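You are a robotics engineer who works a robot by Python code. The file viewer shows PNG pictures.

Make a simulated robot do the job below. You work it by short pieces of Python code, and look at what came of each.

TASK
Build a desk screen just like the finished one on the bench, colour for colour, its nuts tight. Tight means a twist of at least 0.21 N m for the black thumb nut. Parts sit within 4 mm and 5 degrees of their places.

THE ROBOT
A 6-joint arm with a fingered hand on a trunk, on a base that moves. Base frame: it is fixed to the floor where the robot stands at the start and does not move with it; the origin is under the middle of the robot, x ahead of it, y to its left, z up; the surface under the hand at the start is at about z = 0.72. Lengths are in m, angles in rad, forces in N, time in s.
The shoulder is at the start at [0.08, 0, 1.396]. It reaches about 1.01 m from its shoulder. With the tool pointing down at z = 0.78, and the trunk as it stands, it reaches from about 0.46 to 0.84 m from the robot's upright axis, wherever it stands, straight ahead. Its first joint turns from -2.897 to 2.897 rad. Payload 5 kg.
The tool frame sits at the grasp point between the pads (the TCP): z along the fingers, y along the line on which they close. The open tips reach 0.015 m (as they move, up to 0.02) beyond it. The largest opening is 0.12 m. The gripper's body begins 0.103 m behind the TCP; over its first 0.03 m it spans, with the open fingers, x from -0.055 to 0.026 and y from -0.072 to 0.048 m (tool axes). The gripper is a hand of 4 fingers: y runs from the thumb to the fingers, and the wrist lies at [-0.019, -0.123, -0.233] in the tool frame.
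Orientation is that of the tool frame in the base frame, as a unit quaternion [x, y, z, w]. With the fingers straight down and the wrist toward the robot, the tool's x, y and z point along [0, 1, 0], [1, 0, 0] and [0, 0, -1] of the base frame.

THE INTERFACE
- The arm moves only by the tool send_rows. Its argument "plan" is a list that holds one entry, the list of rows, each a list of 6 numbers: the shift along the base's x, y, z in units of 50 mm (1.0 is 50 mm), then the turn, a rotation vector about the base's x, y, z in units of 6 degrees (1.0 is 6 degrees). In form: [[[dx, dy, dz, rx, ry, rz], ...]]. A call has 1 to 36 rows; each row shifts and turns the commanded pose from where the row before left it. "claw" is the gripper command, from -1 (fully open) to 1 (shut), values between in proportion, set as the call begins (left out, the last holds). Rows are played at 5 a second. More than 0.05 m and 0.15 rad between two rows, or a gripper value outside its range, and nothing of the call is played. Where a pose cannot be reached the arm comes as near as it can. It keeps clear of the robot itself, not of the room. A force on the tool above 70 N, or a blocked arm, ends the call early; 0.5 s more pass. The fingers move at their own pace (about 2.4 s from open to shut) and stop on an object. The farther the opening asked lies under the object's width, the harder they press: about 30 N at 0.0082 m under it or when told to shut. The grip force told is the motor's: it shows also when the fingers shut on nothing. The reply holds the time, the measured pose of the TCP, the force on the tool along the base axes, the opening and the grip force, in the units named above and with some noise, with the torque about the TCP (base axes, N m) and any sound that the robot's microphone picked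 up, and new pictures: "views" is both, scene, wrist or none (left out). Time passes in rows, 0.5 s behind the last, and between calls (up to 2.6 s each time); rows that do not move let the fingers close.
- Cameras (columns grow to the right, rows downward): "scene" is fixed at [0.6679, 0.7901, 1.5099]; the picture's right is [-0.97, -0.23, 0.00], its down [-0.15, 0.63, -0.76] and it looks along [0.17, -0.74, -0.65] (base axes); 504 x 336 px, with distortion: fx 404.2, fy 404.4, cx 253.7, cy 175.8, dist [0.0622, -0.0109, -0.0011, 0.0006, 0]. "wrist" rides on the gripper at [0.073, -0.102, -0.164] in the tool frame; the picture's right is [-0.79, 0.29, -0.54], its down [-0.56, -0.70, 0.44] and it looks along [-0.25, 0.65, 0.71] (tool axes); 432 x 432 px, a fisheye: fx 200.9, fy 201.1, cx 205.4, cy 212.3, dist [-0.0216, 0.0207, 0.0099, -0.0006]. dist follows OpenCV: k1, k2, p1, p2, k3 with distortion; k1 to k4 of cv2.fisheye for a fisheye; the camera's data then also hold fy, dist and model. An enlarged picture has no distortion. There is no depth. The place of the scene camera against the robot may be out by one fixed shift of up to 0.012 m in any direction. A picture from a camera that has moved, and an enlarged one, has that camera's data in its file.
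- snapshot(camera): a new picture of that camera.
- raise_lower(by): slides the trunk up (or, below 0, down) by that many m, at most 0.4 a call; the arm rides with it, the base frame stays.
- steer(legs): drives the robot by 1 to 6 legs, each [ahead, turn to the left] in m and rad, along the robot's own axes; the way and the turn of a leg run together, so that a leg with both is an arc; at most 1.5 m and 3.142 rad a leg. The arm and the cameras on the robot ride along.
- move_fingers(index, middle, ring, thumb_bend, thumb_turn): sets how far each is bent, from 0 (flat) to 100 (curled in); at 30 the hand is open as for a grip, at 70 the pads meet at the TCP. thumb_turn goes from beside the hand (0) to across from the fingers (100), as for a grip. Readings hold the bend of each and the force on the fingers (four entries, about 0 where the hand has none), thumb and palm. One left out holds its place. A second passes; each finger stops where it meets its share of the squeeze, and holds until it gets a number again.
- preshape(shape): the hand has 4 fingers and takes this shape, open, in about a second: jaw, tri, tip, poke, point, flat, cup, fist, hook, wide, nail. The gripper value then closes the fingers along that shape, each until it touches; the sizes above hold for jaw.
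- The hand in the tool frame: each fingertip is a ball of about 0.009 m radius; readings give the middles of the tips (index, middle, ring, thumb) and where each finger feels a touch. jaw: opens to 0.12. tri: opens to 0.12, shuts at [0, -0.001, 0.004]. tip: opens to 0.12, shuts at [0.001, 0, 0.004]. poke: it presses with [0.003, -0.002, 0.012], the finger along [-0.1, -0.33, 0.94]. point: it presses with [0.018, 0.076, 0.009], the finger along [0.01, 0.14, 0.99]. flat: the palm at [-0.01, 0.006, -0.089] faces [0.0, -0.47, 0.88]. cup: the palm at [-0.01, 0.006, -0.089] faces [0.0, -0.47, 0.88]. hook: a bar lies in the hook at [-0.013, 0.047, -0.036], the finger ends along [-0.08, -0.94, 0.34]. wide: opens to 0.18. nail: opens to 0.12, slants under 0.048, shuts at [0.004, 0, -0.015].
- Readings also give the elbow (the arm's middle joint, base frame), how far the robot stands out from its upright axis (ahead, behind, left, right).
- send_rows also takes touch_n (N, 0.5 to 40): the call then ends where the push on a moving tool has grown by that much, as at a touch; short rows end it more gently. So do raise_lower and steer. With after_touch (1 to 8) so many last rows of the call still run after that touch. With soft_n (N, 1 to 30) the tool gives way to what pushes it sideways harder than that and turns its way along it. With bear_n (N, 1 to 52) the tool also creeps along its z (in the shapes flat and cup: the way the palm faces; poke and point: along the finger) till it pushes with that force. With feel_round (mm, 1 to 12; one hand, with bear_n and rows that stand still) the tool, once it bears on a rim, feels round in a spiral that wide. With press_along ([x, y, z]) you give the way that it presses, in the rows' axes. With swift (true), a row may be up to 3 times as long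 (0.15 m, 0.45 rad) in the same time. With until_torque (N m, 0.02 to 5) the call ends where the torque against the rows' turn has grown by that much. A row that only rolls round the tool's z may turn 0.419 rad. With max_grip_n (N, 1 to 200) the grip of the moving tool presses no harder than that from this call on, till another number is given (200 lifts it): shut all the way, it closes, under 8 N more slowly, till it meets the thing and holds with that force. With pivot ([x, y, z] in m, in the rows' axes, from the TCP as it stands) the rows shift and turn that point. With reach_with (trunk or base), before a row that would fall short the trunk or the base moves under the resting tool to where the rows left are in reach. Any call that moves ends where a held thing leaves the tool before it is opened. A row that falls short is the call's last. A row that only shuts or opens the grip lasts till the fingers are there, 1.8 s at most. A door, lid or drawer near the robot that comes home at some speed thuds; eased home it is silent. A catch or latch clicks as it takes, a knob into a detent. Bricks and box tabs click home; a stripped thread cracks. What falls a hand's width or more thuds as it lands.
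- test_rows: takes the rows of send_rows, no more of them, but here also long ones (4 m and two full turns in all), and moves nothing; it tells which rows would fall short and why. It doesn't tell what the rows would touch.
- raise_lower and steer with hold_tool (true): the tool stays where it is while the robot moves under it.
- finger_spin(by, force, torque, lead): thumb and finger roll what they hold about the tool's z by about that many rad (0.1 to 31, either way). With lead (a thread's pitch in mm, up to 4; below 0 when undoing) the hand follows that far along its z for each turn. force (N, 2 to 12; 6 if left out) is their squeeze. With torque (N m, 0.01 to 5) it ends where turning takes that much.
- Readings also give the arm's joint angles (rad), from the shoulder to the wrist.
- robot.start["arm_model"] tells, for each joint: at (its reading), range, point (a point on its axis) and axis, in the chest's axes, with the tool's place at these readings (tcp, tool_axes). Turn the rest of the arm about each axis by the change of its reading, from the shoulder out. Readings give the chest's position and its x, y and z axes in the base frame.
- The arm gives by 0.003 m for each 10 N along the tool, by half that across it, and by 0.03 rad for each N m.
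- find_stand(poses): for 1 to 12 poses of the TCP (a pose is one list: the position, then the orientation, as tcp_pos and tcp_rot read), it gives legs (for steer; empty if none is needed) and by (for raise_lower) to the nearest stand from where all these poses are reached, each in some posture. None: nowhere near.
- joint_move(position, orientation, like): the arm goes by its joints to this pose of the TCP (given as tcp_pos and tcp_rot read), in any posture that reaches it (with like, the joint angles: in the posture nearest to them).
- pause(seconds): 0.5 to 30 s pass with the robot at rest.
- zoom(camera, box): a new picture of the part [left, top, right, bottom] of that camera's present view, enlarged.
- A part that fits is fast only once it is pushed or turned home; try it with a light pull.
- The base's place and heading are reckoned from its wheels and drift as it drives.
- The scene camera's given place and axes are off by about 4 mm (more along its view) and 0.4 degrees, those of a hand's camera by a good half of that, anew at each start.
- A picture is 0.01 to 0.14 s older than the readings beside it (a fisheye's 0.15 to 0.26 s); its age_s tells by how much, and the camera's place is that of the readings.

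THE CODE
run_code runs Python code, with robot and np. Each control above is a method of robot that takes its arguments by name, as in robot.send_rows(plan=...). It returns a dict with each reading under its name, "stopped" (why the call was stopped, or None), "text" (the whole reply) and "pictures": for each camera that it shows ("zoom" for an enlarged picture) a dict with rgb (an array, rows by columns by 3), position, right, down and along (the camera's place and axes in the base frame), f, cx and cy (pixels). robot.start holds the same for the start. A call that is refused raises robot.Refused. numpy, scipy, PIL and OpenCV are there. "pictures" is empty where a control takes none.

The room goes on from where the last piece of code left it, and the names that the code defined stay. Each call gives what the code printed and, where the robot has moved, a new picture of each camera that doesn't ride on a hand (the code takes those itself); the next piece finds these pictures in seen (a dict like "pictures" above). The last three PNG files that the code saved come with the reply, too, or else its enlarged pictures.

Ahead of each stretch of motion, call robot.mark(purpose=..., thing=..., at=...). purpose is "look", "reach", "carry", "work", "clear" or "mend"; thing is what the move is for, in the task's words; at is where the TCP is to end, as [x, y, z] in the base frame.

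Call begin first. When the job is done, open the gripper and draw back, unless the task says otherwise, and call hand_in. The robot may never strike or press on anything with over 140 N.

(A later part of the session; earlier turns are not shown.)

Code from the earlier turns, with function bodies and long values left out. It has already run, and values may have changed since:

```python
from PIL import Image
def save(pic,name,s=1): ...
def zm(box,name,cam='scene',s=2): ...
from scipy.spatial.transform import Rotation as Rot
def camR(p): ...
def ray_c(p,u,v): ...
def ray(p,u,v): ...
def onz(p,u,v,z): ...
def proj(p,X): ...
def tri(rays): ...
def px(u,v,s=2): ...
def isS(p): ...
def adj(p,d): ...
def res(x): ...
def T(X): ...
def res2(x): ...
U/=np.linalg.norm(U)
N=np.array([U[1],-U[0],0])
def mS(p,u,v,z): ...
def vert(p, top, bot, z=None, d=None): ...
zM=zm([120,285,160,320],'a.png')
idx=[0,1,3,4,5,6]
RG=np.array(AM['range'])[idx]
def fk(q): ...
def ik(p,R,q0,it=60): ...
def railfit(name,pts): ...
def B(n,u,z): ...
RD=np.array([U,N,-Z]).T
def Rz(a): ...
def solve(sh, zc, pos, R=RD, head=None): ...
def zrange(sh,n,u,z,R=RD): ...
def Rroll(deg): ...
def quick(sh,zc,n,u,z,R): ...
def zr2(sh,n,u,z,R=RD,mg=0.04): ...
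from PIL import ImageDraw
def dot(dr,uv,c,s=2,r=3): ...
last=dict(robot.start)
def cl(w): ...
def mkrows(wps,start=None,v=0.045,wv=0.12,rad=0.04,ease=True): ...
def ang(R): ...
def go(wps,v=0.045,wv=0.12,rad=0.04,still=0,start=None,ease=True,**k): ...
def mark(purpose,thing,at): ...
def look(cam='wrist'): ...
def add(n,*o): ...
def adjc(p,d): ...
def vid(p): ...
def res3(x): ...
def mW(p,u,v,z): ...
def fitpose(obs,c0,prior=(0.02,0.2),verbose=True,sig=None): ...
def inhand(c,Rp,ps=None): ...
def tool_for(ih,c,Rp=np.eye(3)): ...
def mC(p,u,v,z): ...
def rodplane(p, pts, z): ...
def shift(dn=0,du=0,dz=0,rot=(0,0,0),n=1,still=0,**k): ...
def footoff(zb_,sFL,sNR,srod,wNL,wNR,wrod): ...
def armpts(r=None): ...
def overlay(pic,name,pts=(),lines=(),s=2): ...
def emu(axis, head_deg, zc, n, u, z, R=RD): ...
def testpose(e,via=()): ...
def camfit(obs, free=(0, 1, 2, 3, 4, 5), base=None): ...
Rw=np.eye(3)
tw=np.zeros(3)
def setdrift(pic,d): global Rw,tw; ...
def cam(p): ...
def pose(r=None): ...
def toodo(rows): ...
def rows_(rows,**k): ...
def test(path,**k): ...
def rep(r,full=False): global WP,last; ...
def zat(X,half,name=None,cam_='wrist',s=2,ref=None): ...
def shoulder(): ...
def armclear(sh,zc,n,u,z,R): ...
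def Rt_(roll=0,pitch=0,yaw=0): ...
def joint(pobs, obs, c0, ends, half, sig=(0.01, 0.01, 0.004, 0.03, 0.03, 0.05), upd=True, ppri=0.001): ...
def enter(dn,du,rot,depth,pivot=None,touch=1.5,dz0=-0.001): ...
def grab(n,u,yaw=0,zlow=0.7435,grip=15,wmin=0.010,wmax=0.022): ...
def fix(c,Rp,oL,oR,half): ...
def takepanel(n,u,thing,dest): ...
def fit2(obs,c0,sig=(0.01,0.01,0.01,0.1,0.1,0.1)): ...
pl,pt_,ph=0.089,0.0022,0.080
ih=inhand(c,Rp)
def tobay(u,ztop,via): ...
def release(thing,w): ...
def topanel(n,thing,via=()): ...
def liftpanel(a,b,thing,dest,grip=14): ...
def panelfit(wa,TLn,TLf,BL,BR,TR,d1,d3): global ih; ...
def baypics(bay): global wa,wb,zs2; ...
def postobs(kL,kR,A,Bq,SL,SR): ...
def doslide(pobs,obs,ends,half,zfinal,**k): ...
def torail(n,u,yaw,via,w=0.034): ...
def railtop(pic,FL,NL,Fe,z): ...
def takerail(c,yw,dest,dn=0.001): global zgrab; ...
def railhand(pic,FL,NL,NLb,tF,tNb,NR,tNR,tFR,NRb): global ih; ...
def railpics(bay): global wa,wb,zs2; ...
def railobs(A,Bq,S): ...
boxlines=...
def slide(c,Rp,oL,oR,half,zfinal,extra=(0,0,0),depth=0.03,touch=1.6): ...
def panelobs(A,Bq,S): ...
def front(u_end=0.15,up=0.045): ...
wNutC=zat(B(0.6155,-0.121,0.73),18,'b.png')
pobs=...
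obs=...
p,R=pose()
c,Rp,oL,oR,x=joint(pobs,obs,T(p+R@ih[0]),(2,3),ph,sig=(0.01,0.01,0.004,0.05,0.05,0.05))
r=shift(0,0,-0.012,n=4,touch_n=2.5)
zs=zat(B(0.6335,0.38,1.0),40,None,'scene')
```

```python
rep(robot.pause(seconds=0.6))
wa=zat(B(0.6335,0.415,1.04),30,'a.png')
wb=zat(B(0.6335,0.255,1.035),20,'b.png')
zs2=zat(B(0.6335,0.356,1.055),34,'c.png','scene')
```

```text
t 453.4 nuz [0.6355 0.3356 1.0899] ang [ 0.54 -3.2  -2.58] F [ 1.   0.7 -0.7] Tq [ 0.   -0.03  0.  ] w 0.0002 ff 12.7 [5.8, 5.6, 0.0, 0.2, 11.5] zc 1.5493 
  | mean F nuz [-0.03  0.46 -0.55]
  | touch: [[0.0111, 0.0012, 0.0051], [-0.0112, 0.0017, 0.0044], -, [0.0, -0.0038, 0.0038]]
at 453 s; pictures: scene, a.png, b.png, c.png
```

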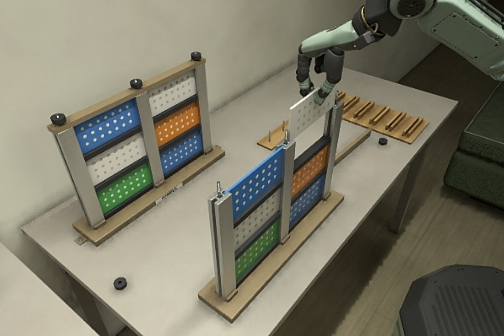

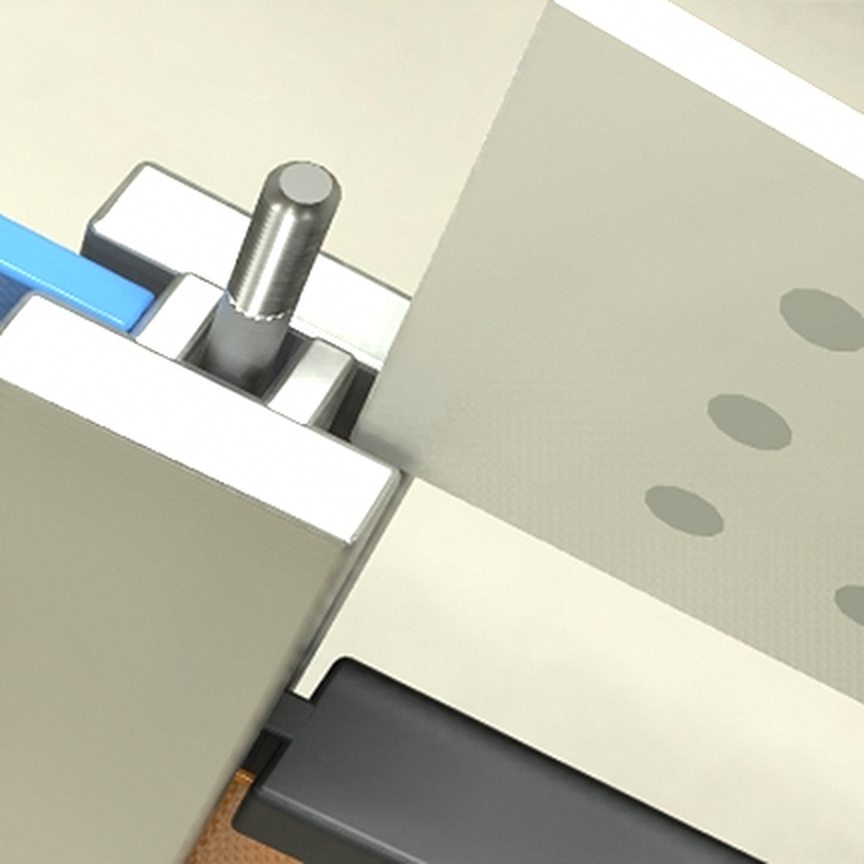

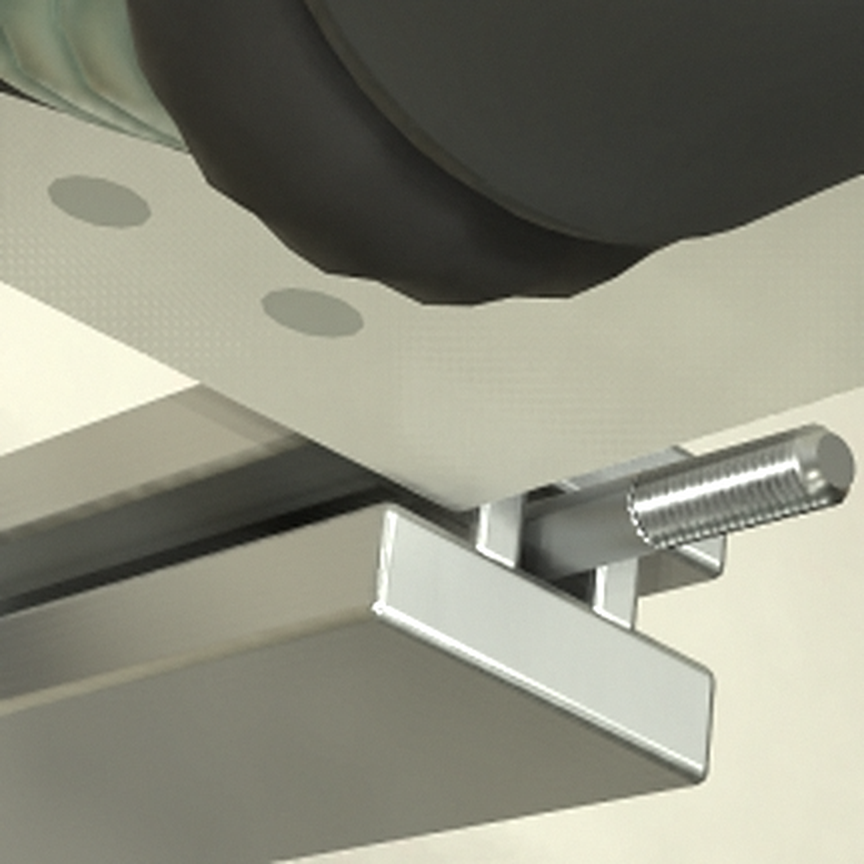

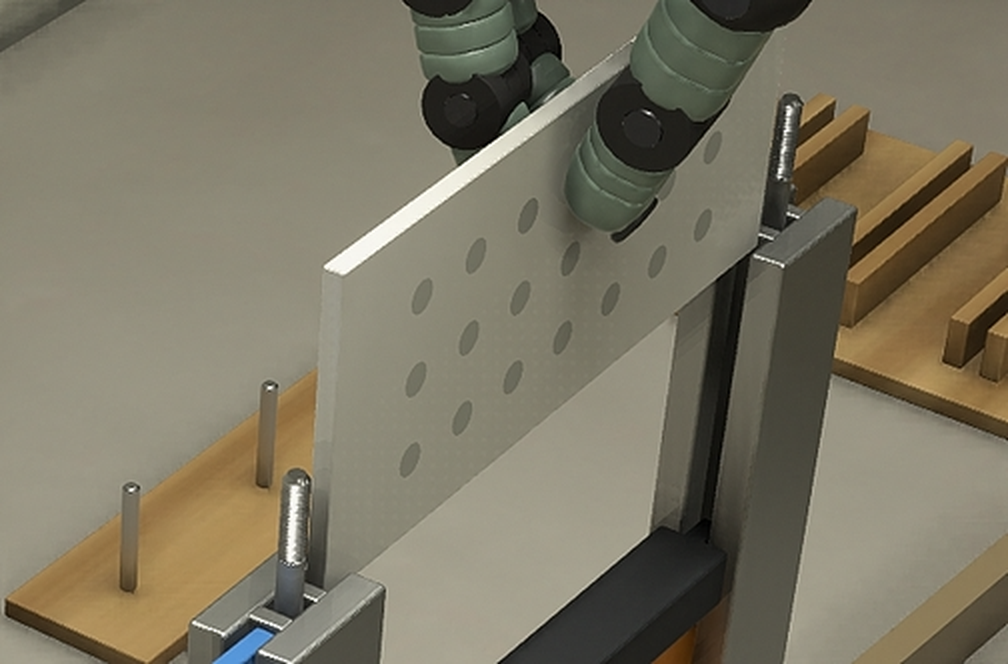

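```python
pobs=postobs(2,3,[(147,161),(89,226),(33,292),None,(349,547),(402,473)],[(391,502),(374,611),(706,784),(715,677)],[(189,620),None,(384,587),(354,573)],[(751,256),(782,267),(857,207),(829,197)])
obs=panelobs([(351,438),None,(684,510)],[(461,513),(312,312),(99,201)],[(341,275),(323,268),None,(422,296),(409,460),(712,148),(703,224)])+[((-pt_,.06,-.04),wa,749,421),((-pt_,.06,-.02),wa,823,319)]
p,R=pose();c,Rp,oL,oR,x=joint(pobs,obs,T(p+R@ih[0]),(2,3),ph,sig=(0.01,0.01,0.004,0.05,0.05,0.05))
```

```text
part [0.6348 0.3364 1.1058] lean [-1.25 -0.3  -0.43] cam [0.0018 0.0005 0.0001] [-0.15  0.13 -0.12] maxres [2.4 1.1 2.3 1.3 0.9 1.2 1.  1.8 1.6 0.9 0.2 0.7 0.8 0.6 0.6 1.4 1.  1.1 0.6 0.7 0.7 0.6 1.  1.1 0.9 0.1 0.3 0.8 0.9]
{2: (array([0.6342, 0.4358]), -0.0), 3: (array([0.6333, 0.2359]), -0.9)}
left end off [ 0.0016 -0.0012 -0.0059] right end off [ 0.001  -0.0012 -0.0021]
at 453 s; pictures: none, as the robot has not moved
```

```python
r=enter(dn=-0.0016,du=0.001,rot=(1.1,0.2,0.3),depth=0.012,pivot=c+Rp@np.array([0,0,-ph]),touch=4)
if r['stopped'] is None:
    left=pose()[0][2]-1.0126
    rep(robot.raise_lower(by=-float(left-0.010),touch_n=5))
    left=pose()[0][2]-1.0126
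    if left<0.02: shift(0,0,-(left+0.006),n=int(np.ceil((left+0.006)/0.0024)),touch_n=1.8)
zs=zat(B(0.6335,0.38,1.0),40,None,'scene')
overlay(zs,'a.png',lines=boxlines((0.6335,0.3362,1.0285),0.0022,0.08,0.08,(255,0,255)))
```

```text
t 454.7 nuz [0.6349 0.3344 1.0871] ang [ 1.83 -2.67 -2.58] F [ 0.  -0.3 -0.4] Tq [ 0.01 -0.02  0.  ] w 0.0002 ff 11.2 [6.1, 4.7, 0.0, 0.1, 10.8] zc 1.5492 STOP
  | touch: [[0.0107, 0.0017, 0.0051], [-0.0116, 0.0026, 0.0037], -, [-0.0004, -0.0033, 0.0044]]
  | stopped in row 4: the force on the tool changed by as much as was asked; the commanded pose now lies on the row's line, as far along as the tool got
at 455 s; pictures: scene, a.png
```

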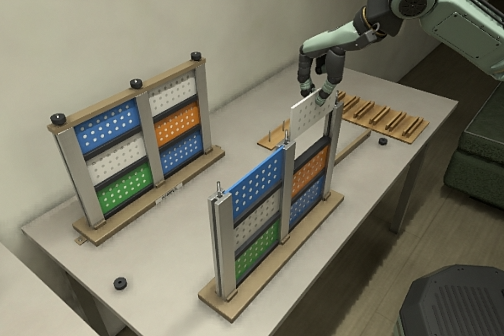

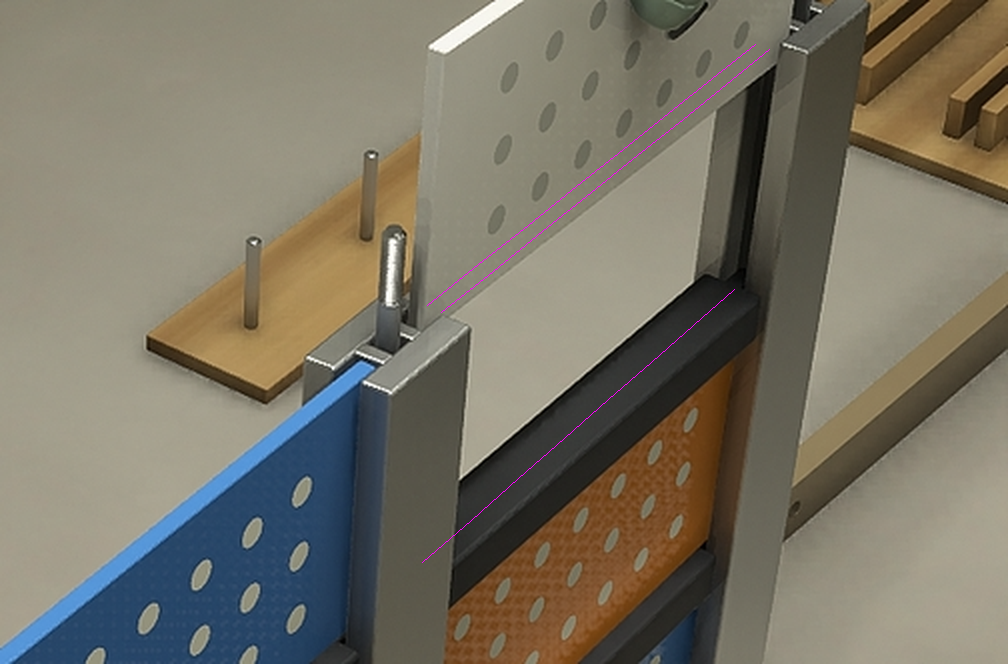

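```python
print(last['text'])
wa=zat(B(0.6335,0.415,1.04),30,'a.png')
wb=zat(B(0.6335,0.255,1.035),20,'b.png')
zs2=zat(B(0.6335,0.356,1.055),34,'c.png','scene')
```

```text
t: 454.7
tcp_pos: [0.716, 0.0385, 1.0868]
tcp_rot: [0.854, 0.519, 0.026, 0.011]
wrist_force: [-0.1, -0.3, -0.4]
ft_torque: [0.0, -0.02, 0.0]
gripper_width: 0.0002
finger_force: 11.2
shape: tri
bend: [70.0, 70.0, 100.0, 70.0, 100.0]
finger forces: [6.1, 4.7, 0.0, 0.1, 10.8, 0.0]
fingertips: [[0.012, 0.008, 0.005], [-0.0119, 0.0091, 0.0046], [-0.0334, -0.0053, -0.0781], [0.0004, -0.0101, 0.0033]]
touch: [[0.0107, 0.0017, 0.0051], [-0.0116, 0.0026, 0.0037], -, [-0.0004, -0.0033, 0.0044]]
joint angles: [-0.155, 0.337, 0.0, 1.758, -0.456, -1.553, 0.691]
elbow: [0.2867, -0.0237, 1.1769]
joints allow a turn about the tool's z of: [1.047, -2.618]
trunk travel left (down, up): [-0.828, 0.012]
robot x, y, heading: [0.0473, -0.0864, 0.167]
stands out: [0.728, 0.296, 0.338, 0.338]
chest position: [0.047, -0.0895, 1.5492]
chest axes: [[0.9866, 0.1632, -0.0001], [-0.1632, 0.9866, 0.0001], [0.0001, -0.0001, 1.0]]
stopped in row 4: the force on the tool changed by as much as was asked; the commanded pose now lies on the row's line, as far along as the tool got
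at 455 s; pictures: a.png, b.png, c.png
```

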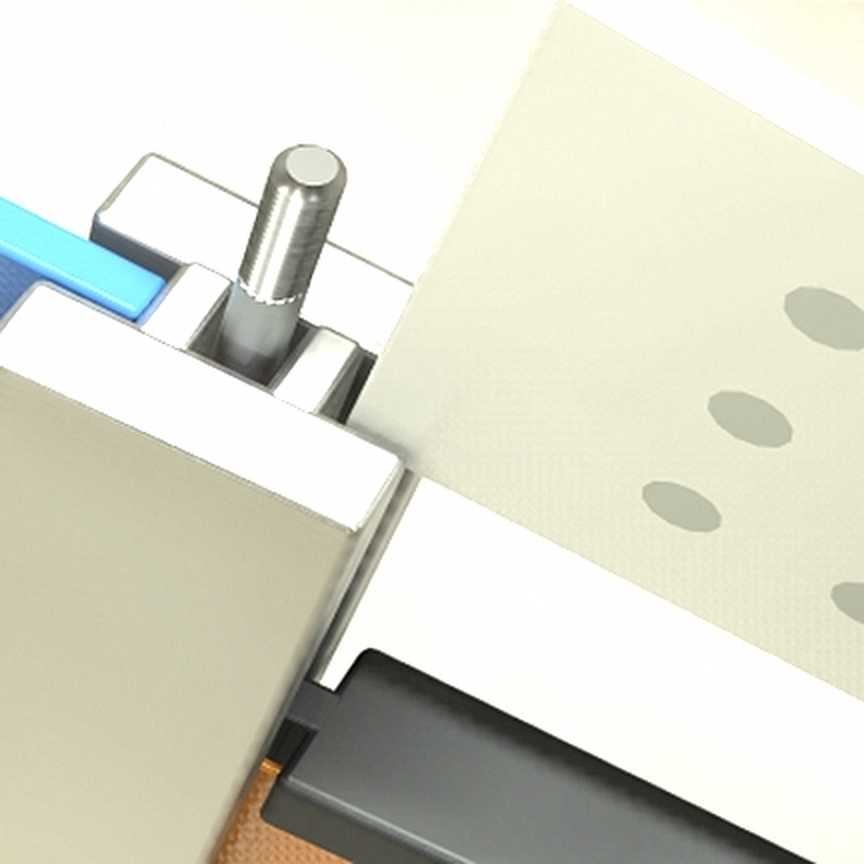

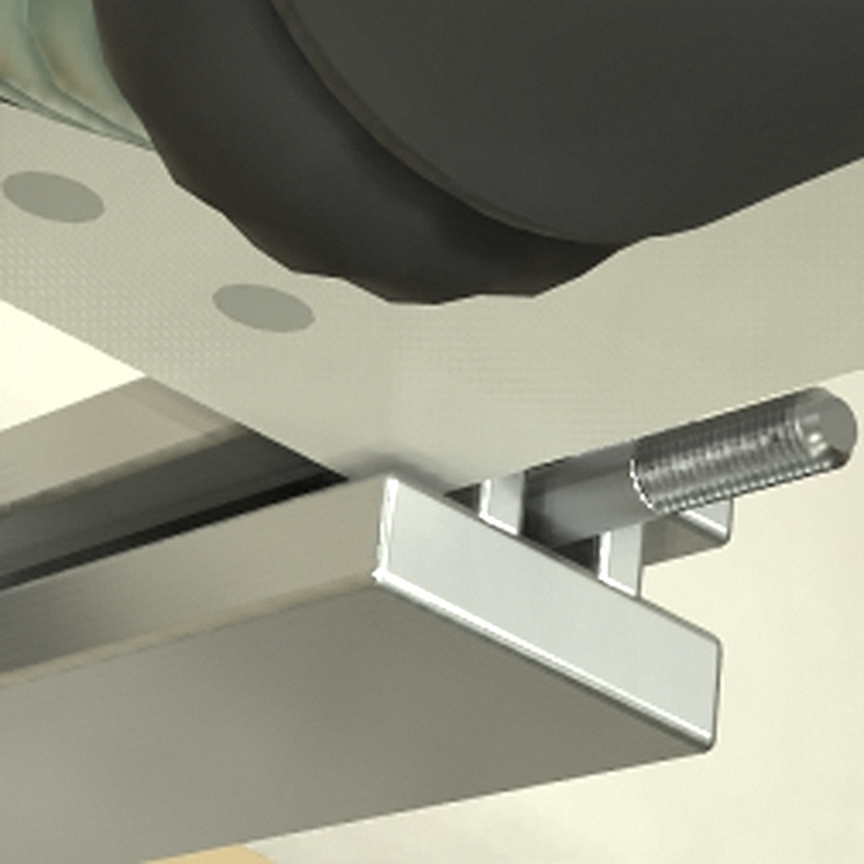

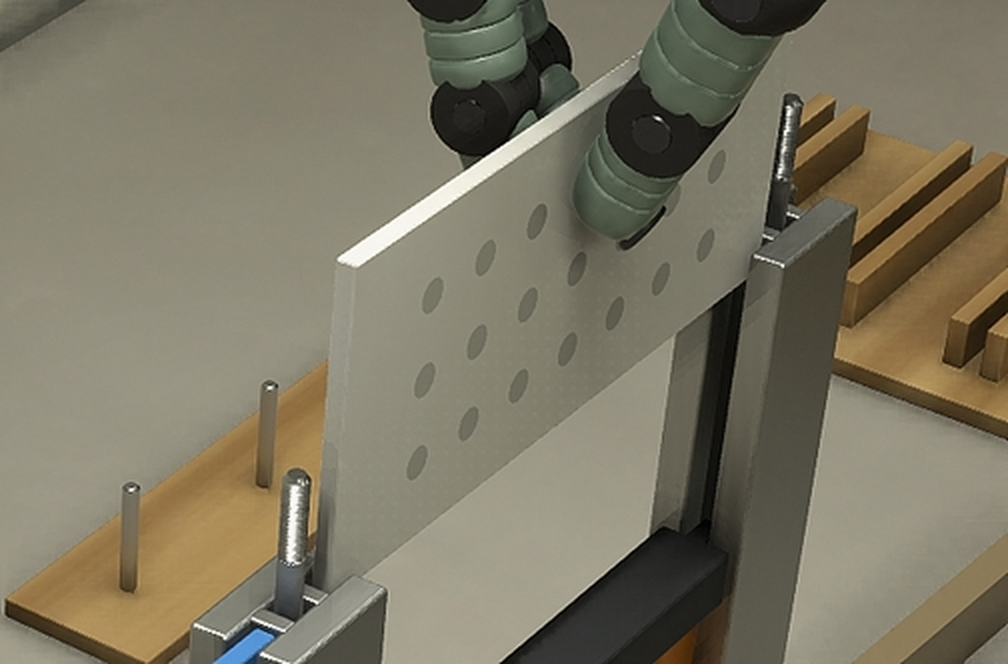

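```python
pobs=postobs(2,3,[(151,152),(94,217),(41,283),None,(351,536),(403,462)],[(392,473),(374,577),(713,751),(722,642)],[(191,622),None,(386,589),(356,575)],[(751,256),(782,267),(857,207),(829,197)])
obs=panelobs([None,(566,3),(681,506)],[None,(263,307),(53,197)],[(354,267),(336,261),None,(432,296),(416,462),(716,167),(705,244)])+[((-pt_,.06,-.04),wa,750,418),((-pt_,.06,-.02),wa,828,318)]
p,R=pose();c,Rp,oL,oR,x=joint(pobs,obs,T(p+R@ih[0]),(2,3),ph,sig=(0.01,0.01,0.004,0.05,0.05,0.05))
```

```text
part [0.6341 0.3337 1.103 ] lean [ 1.06  0.54 -0.08] cam [ 0.0001 -0.0007  0.0004] [ 0.02  0.18 -0.08] maxres [1.2 0.3 0.5 0.3 1.2 1.  1.6 1.4 0.6 0.3 0.4 0.3 1.  0.4 1.3 0.9 1.1 1.2 0.6 0.5 0.8 0.6 0.7 1.1 0.7 0.5 0.9 0.8]
{2: (array([0.6336, 0.4362]), -0.4), 3: (array([0.6335, 0.2354]), -0.7)}
left end off [-0.     -0.0011 -0.0052] right end off [-0.0004 -0.0003 -0.0084]
at 455 s; pictures: none, as the robot has not moved
```

```python
r=enter(dn=0,du=0.0008,rot=(-0.9,-0.2,0),depth=0.012,pivot=c+Rp@np.array([0,0,-ph]),touch=4)
if r['stopped'] is None:
    left=pose()[0][2]-1.0126
    rep(robot.raise_lower(by=-float(left-0.010),touch_n=5))
    left=pose()[0][2]-1.0126
    if left<0.02: shift(0,0,-(left+0.006),n=int(np.ceil((left+0.006)/0.0024)),touch_n=1.8)
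zs=zat(B(0.6335,0.38,1.0),40,None,'scene')
overlay(zs,'a.png',lines=boxlines((0.6335,0.3362,1.0285),0.0022,0.08,0.08,(255,0,255)))
```

```text
t 456.2 nuz [0.6351 0.3363 1.0748] ang [ 0.88 -2.88 -2.58] F [ 0.1 -0.9 -1. ] Tq [-0.    0.01  0.01] w 0.0002 ff 11.6 [6.0, 4.7, 0.0, 0.0, 10.7] zc 1.5493 
  | touch: [[0.0108, 0.0027, 0.005], [-0.0114, 0.0029, 0.0047], -, [0.0004, -0.0029, 0.0038]]
t 460.2 nuz [0.6352 0.3374 1.0219] ang [ 0.72 -2.91 -2.58] F [ 0.6  0.5 -1. ] Tq [ 0.   -0.03 -0.01] w 0.0003 ff 12.1 [6.3, 5.3, 0.0, 0.0, 11.7] zc 1.4969 
  | touch: [[0.0102, 0.0011, 0.0036], [-0.0116, 0.0028, 0.0044], -, [-0.0001, -0.0037, 0.0039]]
t 462.1 nuz [0.6339 0.3366 1.013 ] ang [ 0.72 -2.91 -2.58] F [-0.5 -0.   1.2] Tq [-0.02  0.01  0.  ] w 0.0003 ff 12.1 [6.1, 5.7, 0.0, 0.0, 11.9] zc 1.4969 STOP
  | touch: [[0.0114, 0.0008, 0.004], [-0.0112, 0.0014, 0.0044], -, [0.0001, -0.0027, 0.0039]]
  | stopped in row 7: the force on the tool changed by as much as was asked; the commanded pose now lies on the row's line, as far along as the tool got
at 462 s; pictures: scene, a.png
```

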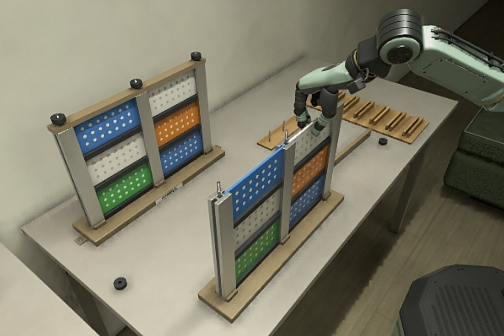

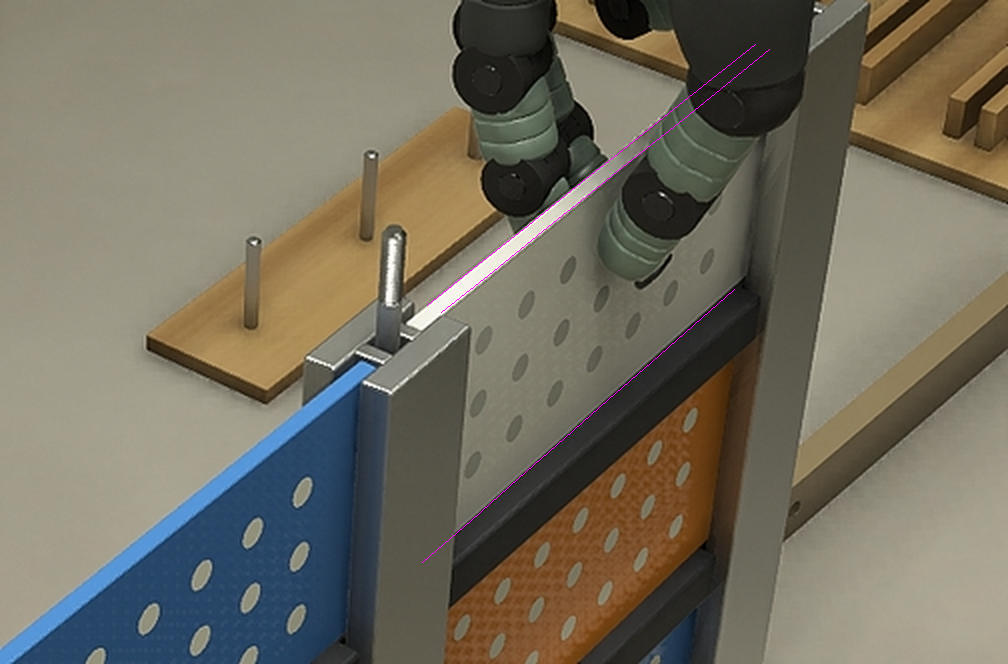

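```python
pics={}
for k,v in list(globals().items()):
    if isinstance(v,dict) and 'rgb' in v: pics[k]=v
    elif isinstance(v,(list,tuple)) and len(v) and isinstance(v[0],dict) and 'rgb' in v[0]:
        for i,q in enumerate(v): pics[f'{k}[{i}]']=q
for k,v in pics.items():
    print(k,v['rgb'].shape,'S' if isS(v) else 'W',T(np.array(v['position'])).round(2),round(v['f']))
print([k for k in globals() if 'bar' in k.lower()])
import os;print(os.listdir('.'))
```

```text
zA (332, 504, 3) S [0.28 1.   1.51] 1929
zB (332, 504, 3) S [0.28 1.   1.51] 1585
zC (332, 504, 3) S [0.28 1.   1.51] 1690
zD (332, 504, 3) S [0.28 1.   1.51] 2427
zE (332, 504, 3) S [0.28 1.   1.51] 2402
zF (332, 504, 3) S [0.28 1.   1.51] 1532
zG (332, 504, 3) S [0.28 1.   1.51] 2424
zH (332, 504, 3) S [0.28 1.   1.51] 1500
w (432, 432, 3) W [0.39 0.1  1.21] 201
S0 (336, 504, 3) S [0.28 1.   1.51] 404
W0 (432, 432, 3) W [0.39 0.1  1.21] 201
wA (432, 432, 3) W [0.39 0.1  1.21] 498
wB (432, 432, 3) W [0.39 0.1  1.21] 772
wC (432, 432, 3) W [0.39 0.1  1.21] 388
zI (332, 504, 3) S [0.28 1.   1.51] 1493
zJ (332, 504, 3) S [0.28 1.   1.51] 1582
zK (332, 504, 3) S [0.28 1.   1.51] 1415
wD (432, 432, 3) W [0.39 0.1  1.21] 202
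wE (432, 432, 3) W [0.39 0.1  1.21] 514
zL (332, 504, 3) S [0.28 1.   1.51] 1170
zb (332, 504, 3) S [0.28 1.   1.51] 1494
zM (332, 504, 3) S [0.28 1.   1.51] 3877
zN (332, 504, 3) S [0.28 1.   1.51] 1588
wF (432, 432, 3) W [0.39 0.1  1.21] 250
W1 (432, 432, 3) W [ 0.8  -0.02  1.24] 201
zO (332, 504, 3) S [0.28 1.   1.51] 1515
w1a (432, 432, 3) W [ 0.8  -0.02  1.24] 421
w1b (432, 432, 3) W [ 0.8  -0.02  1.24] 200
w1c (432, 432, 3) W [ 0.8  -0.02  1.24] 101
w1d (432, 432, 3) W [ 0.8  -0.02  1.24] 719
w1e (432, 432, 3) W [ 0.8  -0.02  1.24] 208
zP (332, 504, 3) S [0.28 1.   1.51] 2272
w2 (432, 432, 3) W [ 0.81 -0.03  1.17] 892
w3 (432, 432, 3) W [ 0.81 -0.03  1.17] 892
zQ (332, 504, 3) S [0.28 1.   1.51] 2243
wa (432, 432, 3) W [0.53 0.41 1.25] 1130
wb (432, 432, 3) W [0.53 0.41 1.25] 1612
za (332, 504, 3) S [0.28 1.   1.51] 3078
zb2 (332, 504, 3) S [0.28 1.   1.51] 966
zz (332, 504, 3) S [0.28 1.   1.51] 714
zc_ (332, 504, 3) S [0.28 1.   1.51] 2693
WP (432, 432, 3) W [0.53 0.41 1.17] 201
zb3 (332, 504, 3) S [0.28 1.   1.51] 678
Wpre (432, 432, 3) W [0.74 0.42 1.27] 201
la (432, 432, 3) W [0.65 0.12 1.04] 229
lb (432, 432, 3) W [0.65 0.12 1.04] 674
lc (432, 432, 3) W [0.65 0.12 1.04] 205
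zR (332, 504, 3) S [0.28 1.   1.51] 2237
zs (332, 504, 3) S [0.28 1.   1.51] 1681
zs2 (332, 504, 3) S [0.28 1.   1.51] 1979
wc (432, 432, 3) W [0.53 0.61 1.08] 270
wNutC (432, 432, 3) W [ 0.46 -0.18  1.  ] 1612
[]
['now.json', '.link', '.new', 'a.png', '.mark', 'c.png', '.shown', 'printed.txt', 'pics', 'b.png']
at 462 s; pictures: none, as the robot has not moved
```

```python
def mosaic(names,fn,cols=3,w=420):
    ims=[Image.fromarray(pics[n]['rgb']) for n in names]
    rows=(len(ims)+cols-1)//cols
    M=Image.new('RGB',(cols*w,rows*w*2//3 if all(i.size[1]<400 for i in ims) else rows*w))
    hh=M.size[1]//rows
    for i,(n,im) in enumerate(zip(names,ims)):
        im=im.copy();im.thumbnail((w,hh));d=ImageDraw.Draw(im);d.text((4,4),n,fill=(255,0,0));M.paste(im,((i%cols)*w,(i//cols)*hh))
    M.save(fn)
mosaic(['zA','zB','zC','zD','zE','zF','zG','zH','zI','zJ','zK','zL','zM','zN','zO','zP','zQ','zR','za','zb2'],'a.png',4,330)
mosaic(['wA','wB','wC','wD','wE','wF','w1a','w1b','w1d','w1e','w2','w3','la','lb','lc','wc'],'b.png',4,300)
```

```text
at 462 s; pictures: a.png, b.png
```

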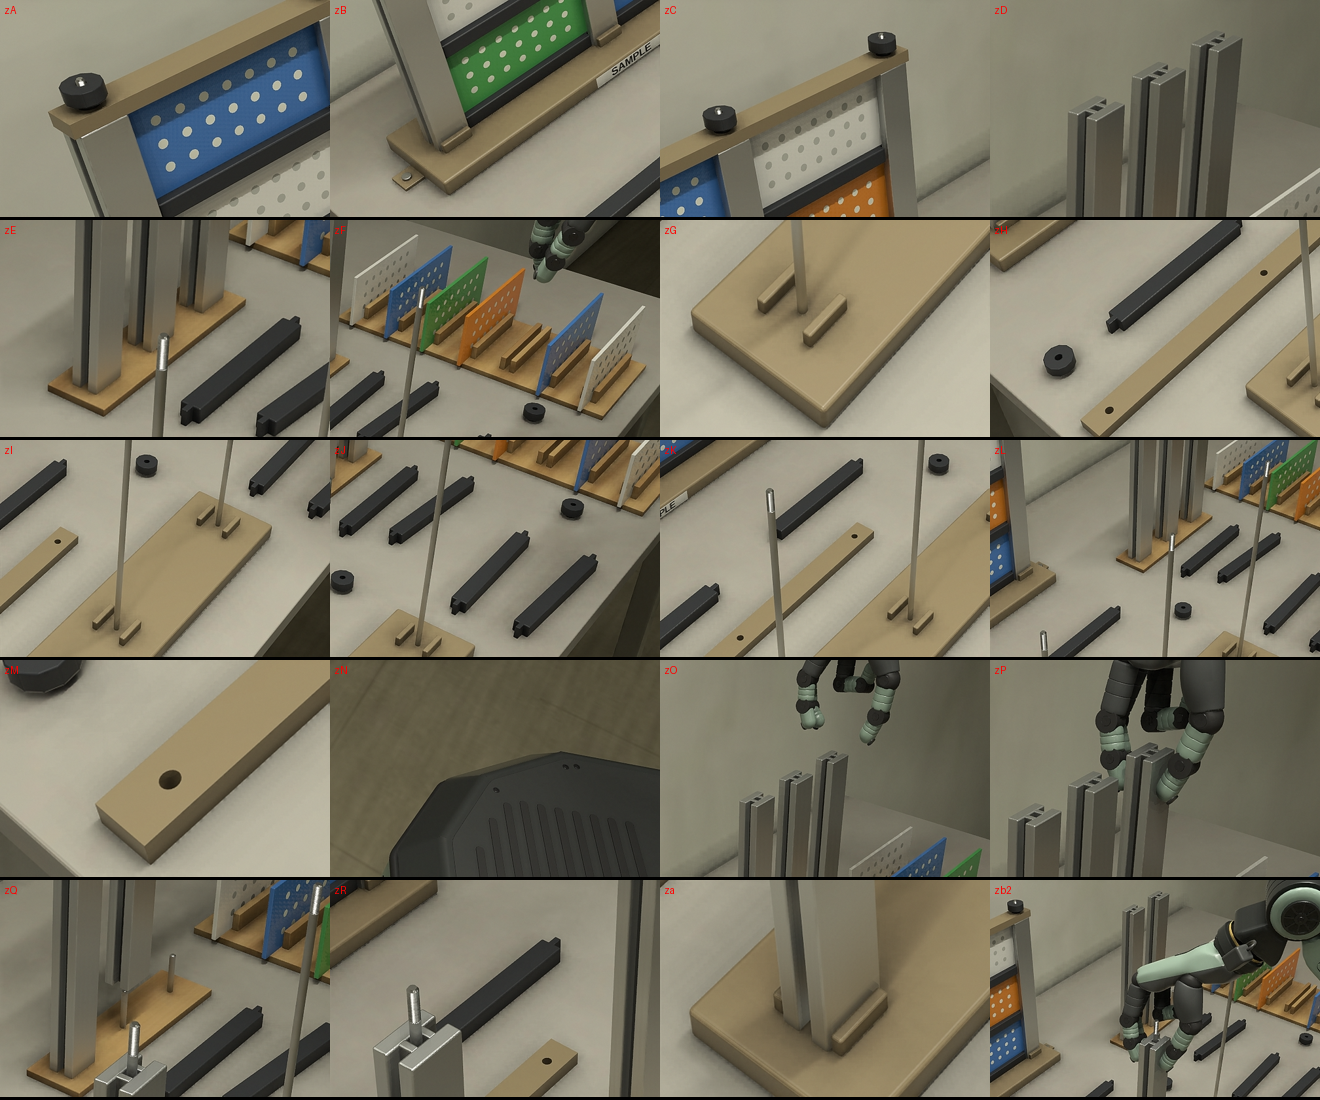

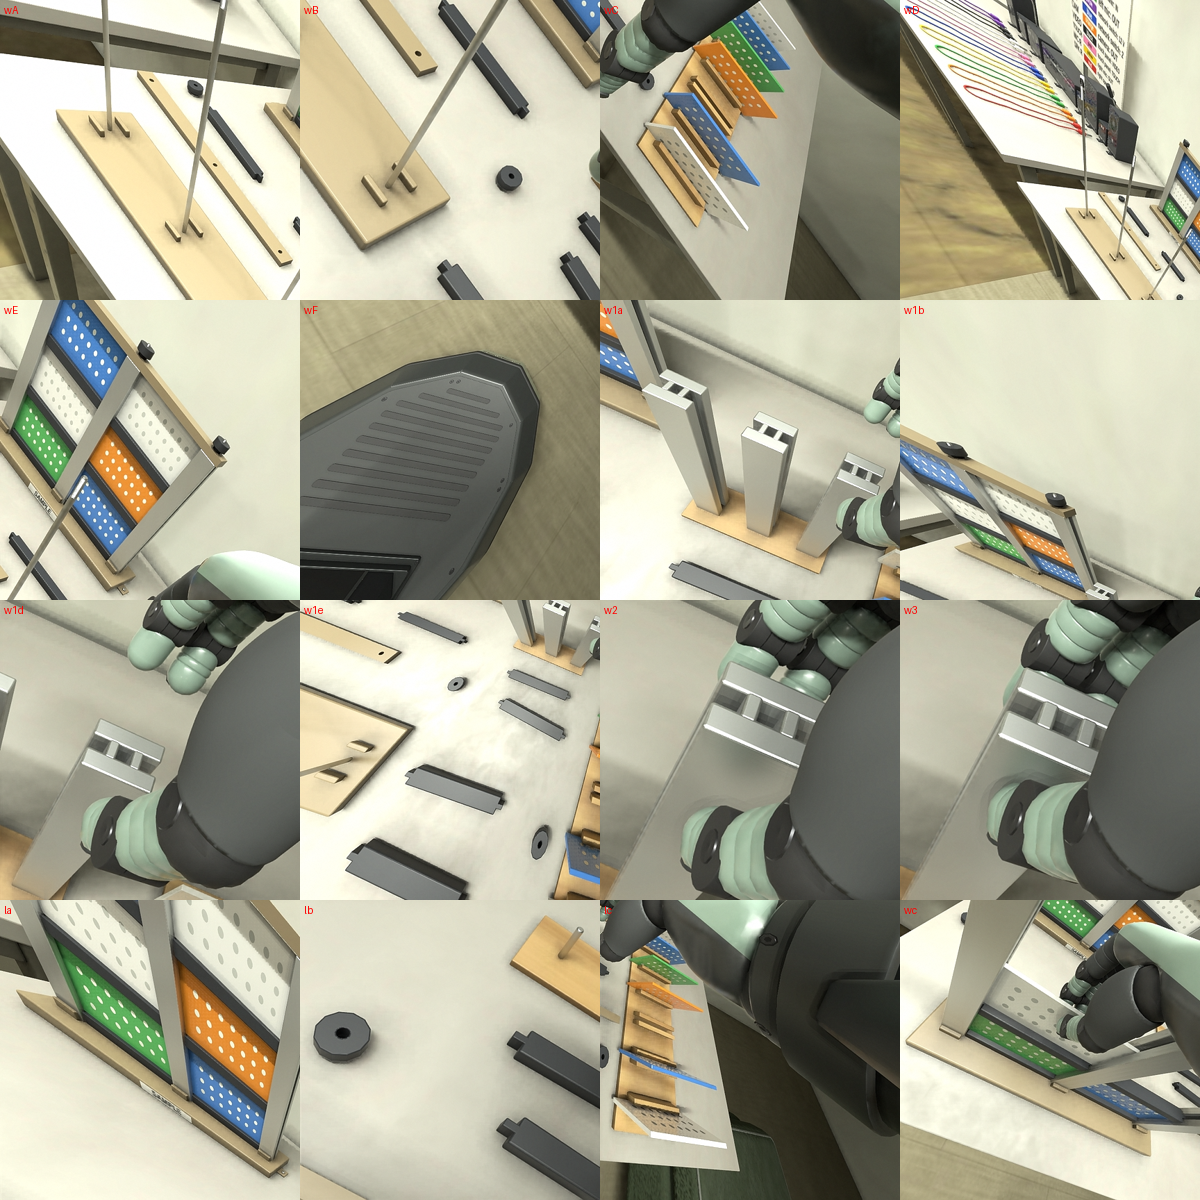

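```python
save(zM,'a.png',2)
zt=zat(B(0.672,-0.105,0.734),14,'b.png','scene')
zu=zat(B(0.68,0.03,0.734),30,'c.png','scene')
```

```text
at 462 s; pictures: a.png, b.png, c.png
```

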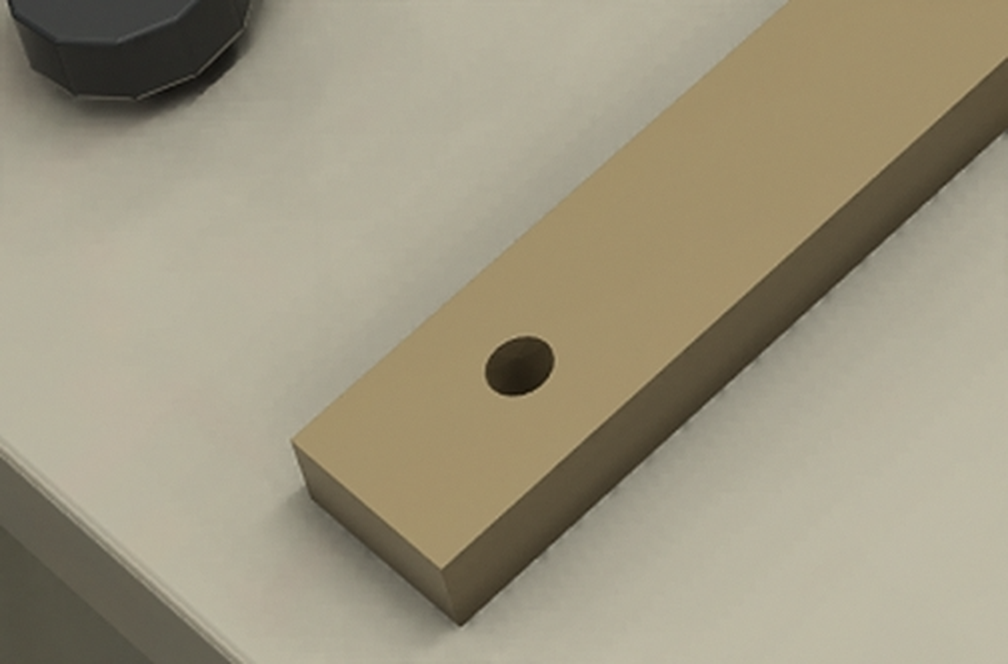

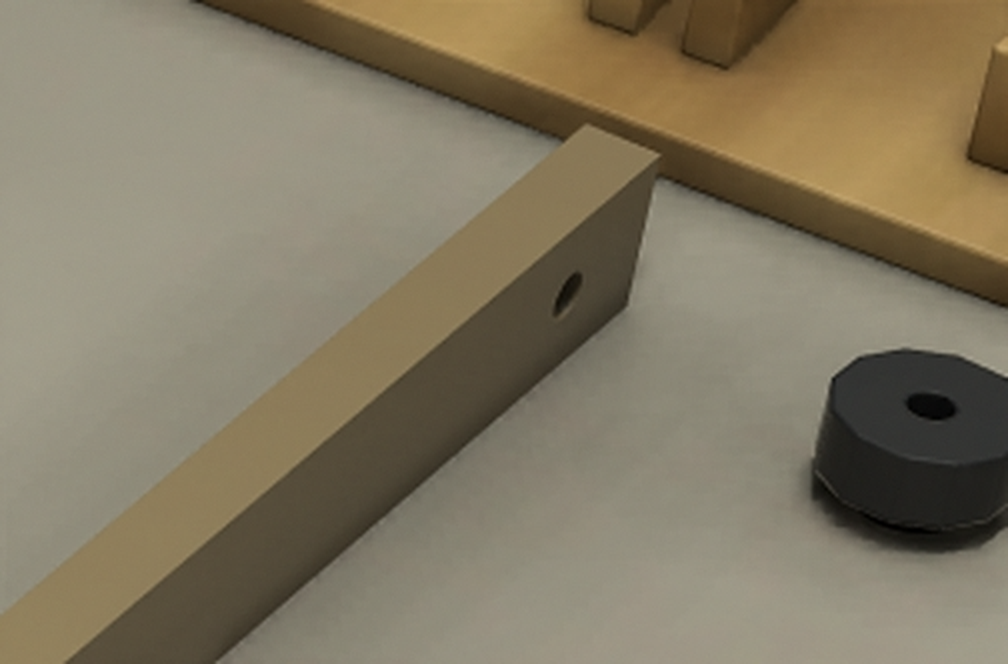

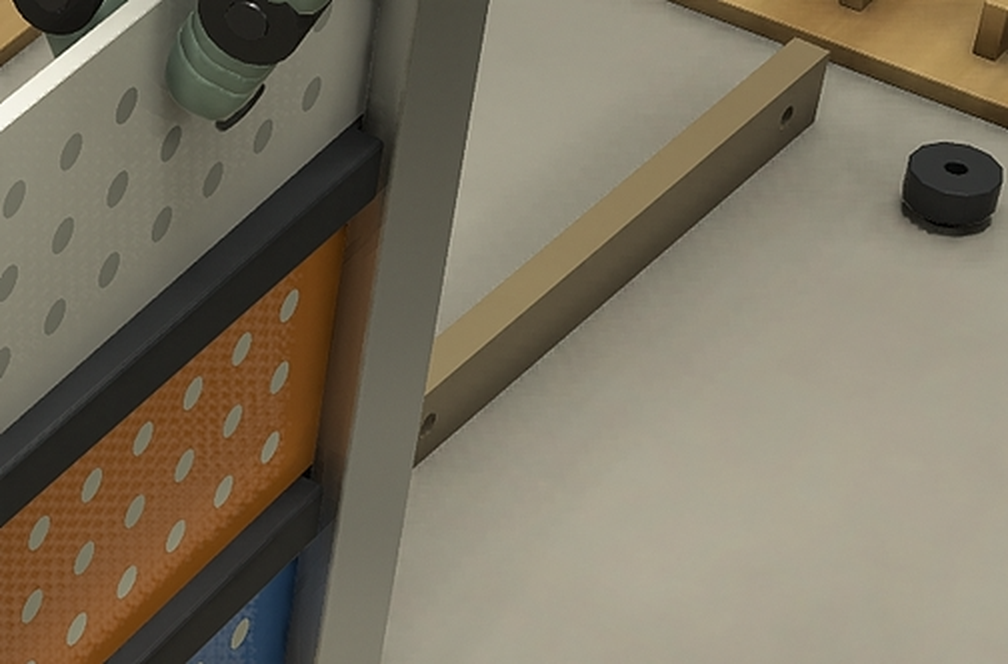

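```python
def crop(p,box,fn,s=8,gain=None):
    a=p['rgb'][box[1]:box[3],box[0]:box[2]].astype(float)
    lo,hi=np.percentile(a,0.5),np.percentile(a,99.5);a=np.clip((a-lo)/(hi-lo),0,1)**(gain or 0.6)*255
    Image.fromarray(a.astype(np.uint8)).resize(((box[2]-box[0])*s,(box[3]-box[1])*s),Image.BICUBIC).save(fn)
crop(zM,(230,155,290,210),'a.png',12);crop(wNutC,(375,0,432,50),'b.png',12)
for q in [(485,372),(555,358),(520,335),(518,397)]: print(mC(zM,*q,0.733))
def onn(p,u,v,n0,yaw,u0):
    o,d=ray(cam(p),*px(u,v));o,d=T(o),T(d);nn=Rz(np.radians(yaw))@[1,0,0];t=(nn@(np.array([n0,u0,0])-o))/(nn@d);return o+t*d
for q in [(776,22),(850,66),(800,9),(830,80),(788,55),(838,30)]: print(onn(wNutC,*q,0.6675,-2.85,-0.141))
```

```text
[0.7656 0.7688 0.733 ]
[0.7608 0.7627 0.733 ]
[0.7662 0.7633 0.733 ]
[0.7602 0.7686 0.733 ]
[ 0.6688 -0.115   0.7329]
[ 0.6684 -0.1227  0.734 ]
[ 0.6687 -0.1166  0.7366]
[ 0.6685 -0.1215  0.7304]
[ 0.6687 -0.1171  0.7297]
[ 0.6685 -0.1205  0.7374]
at 462 s; pictures: a.png, b.png
```

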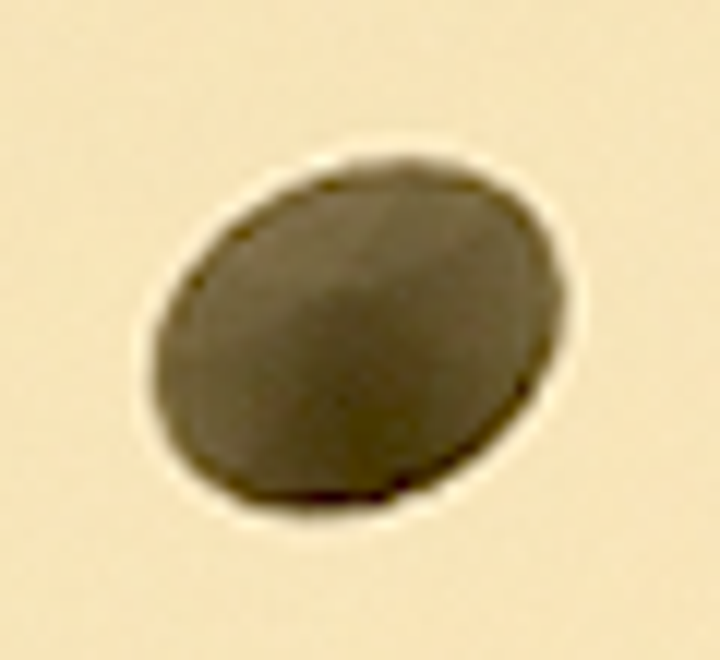

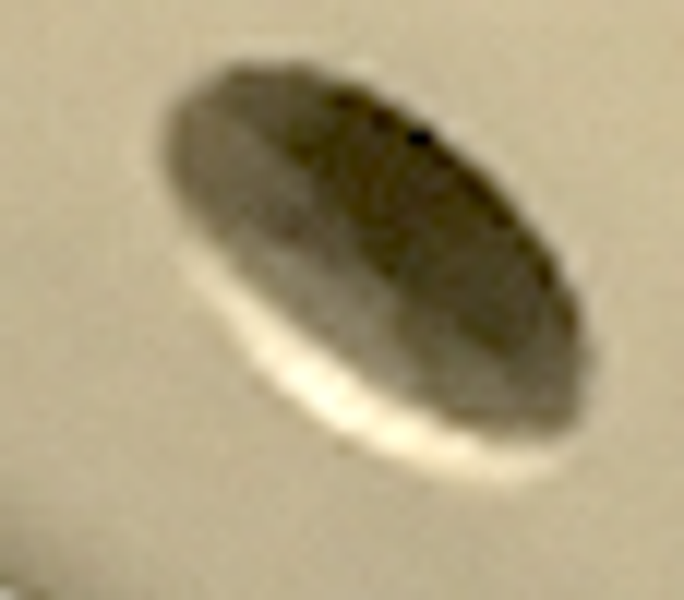

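```python
import json
am=robot.start['arm_model'];print(json.dumps(am)[:2500] if not isinstance(am,str) else am[:2500])
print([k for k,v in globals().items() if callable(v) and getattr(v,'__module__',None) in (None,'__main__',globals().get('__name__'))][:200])
```

```text
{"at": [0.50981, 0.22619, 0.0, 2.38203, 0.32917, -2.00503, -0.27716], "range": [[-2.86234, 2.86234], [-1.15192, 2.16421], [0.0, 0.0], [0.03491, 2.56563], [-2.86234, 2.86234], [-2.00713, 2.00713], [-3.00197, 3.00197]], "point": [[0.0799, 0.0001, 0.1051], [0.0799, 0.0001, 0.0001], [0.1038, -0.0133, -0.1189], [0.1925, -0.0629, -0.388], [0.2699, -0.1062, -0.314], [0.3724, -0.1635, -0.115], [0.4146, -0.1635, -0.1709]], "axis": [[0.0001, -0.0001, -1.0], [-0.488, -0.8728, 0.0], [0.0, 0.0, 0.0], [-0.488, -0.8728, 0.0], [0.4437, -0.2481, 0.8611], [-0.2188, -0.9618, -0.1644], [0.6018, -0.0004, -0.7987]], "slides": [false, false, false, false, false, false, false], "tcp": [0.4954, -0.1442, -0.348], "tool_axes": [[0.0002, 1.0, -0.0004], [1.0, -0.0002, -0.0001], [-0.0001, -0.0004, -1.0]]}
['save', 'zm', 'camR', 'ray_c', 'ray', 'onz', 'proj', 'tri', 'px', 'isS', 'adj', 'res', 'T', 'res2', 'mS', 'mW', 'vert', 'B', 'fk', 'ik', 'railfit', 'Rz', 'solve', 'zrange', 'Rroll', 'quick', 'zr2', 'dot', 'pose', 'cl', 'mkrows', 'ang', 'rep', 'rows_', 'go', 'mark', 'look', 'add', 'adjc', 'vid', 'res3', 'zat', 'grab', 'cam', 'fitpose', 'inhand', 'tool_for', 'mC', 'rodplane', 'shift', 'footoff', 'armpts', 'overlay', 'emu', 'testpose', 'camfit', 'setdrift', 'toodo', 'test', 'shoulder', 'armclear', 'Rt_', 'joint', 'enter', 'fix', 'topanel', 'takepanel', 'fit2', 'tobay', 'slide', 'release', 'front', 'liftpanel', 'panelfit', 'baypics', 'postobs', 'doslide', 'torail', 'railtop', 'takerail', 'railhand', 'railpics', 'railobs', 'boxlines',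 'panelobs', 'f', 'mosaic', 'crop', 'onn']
at 462 s; pictures: none, as the robot has not moved
```

```python
def simpath(path,start,zc=None,q0=None,show=3,**k):
    C=np.array(last['chest axes']).T;c=np.array(last['chest position'],float)
    if zc is not None: c[2]=zc
    def loc(p,R): return C.T@(Rw.T@(p-tw)-c),C.T@Rw.T@R
    q=np.array(last['joint angles'])[idx] if q0 is None else np.array(q0)
    p,R=start;q,e=ik(*loc(p,R),q);rows=mkrows(path,start,**k);out=[q]
    for w in rows:
        for s in range(4):
            p=p+np.array(w[:3])*0.05/4;R=Rot.from_rotvec(np.array(w[3:])*np.radians(6)/4).as_matrix()@R
            q,e=ik(*loc(p,R),q)
        out.append(q)
        if e>1e-3: print('ik fail',T(p))
    out=np.array(out)
    if show: print(out[::show].round(2));print('end',out[-1].round(2))
    print('rows',len(rows),'max step',np.abs(np.diff(out,axis=0)).max(0).round(2),'margin',np.minimum(out-RG[:,0],RG[:,1]-out).min(0).round(2))
    return out
def RH(pitch,roll=0,yaw=0): # hand pitched about U, then rolled about N and yawed about Z
    return Rz(np.radians(yaw))@Rot.from_rotvec(N*np.radians(roll)).as_matrix()@Rot.from_rotvec(U*np.radians(pitch)).as_matrix()@RD
print(T(RH(-90)[:,2]),T(RH(-90)[:,1]))
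st=(B(0.6843,0.0475,0.737),Rt_(0,-0.7,-2.85))
for zc in (1.5,1.4,1.3):
    print('zc',zc)
    o=simpath([(B(0.69,0.045,0.84),RH(-10)),(B(0.72,0.12,1.13),RH(-60)),(B(0.70,0.30,1.13),RH(-90)),(B(0.6335,0.403,1.11),RH(-90)),(B(0.6335,0.403,1.055),RH(-90))],st,zc)
```

```text
[ 1. -0. -0.] [0. 0. 1.]
zc 1.5
[[ 0.47  0.15  1.13 -0.18 -0.64  0.29]
 [ 0.48  0.03  1.49 -0.13 -0.73  0.19]
 [ 0.39 -0.1   1.79 -0.35 -0.58  0.38]
 [ 0.28 -0.13  1.92 -0.86 -0.43  0.83]
 [ 0.08 -0.07  1.77 -1.92 -0.53  1.81]
 [-0.16  0.17  1.22 -2.48 -1.09  2.28]
 [-0.4   0.32  0.9  -2.38 -1.37  2.2 ]]
end [-0.41  0.45  0.55 -2.4  -1.54  2.35]
rows 20 max step [0.1  0.1  0.22 0.41 0.2  0.38] margin [2.38 1.02 0.52 0.39 0.47 0.65]
zc 1.4
[[ 0.47  0.08  1.51 -0.13 -0.95  0.22]
 [ 0.48  0.02  1.79 -0.1  -1.02  0.14]
 [ 0.39 -0.06  2.04 -0.25 -0.87  0.25]
 [ 0.28 -0.07  2.16 -0.53 -0.66  0.46]
 [ 0.08 -0.03  2.03 -1.4  -0.51  1.21]
 [-0.16  0.13  1.57 -2.33 -0.86  2.03]
 [-0.4   0.24  1.34 -2.3  -1.13  1.94]]
end [-0.41  0.26  1.17 -2.34 -1.22  2.04]
rows 20 max step [0.1  0.07 0.17 0.46 0.16 0.42] margin [2.38 1.08 0.4  0.52 0.78 0.96]
zc 1.3
[[ 0.47  0.1   1.79 -0.11 -1.24  0.18]
 [ 0.48  0.09  2.01 -0.09 -1.31  0.11]
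 [ 0.39  0.06  2.24 -0.21 -1.17  0.17]
 [ 0.28  0.08  2.34 -0.39 -0.96  0.26]
 [ 0.08  0.08  2.22 -0.95 -0.63  0.68]
 [-0.16  0.17  1.81 -2.1  -0.69  1.7 ]
 [-0.4   0.24  1.62 -2.16 -0.95  1.67]]
end [-0.41  0.24  1.5  -2.23 -1.02  1.79]
rows 20 max step [0.1  0.04 0.15 0.41 0.12 0.37] margin [2.38 1.21 0.23 0.63 0.7  1.22]
at 462 s; pictures: none, as the robot has not moved
```

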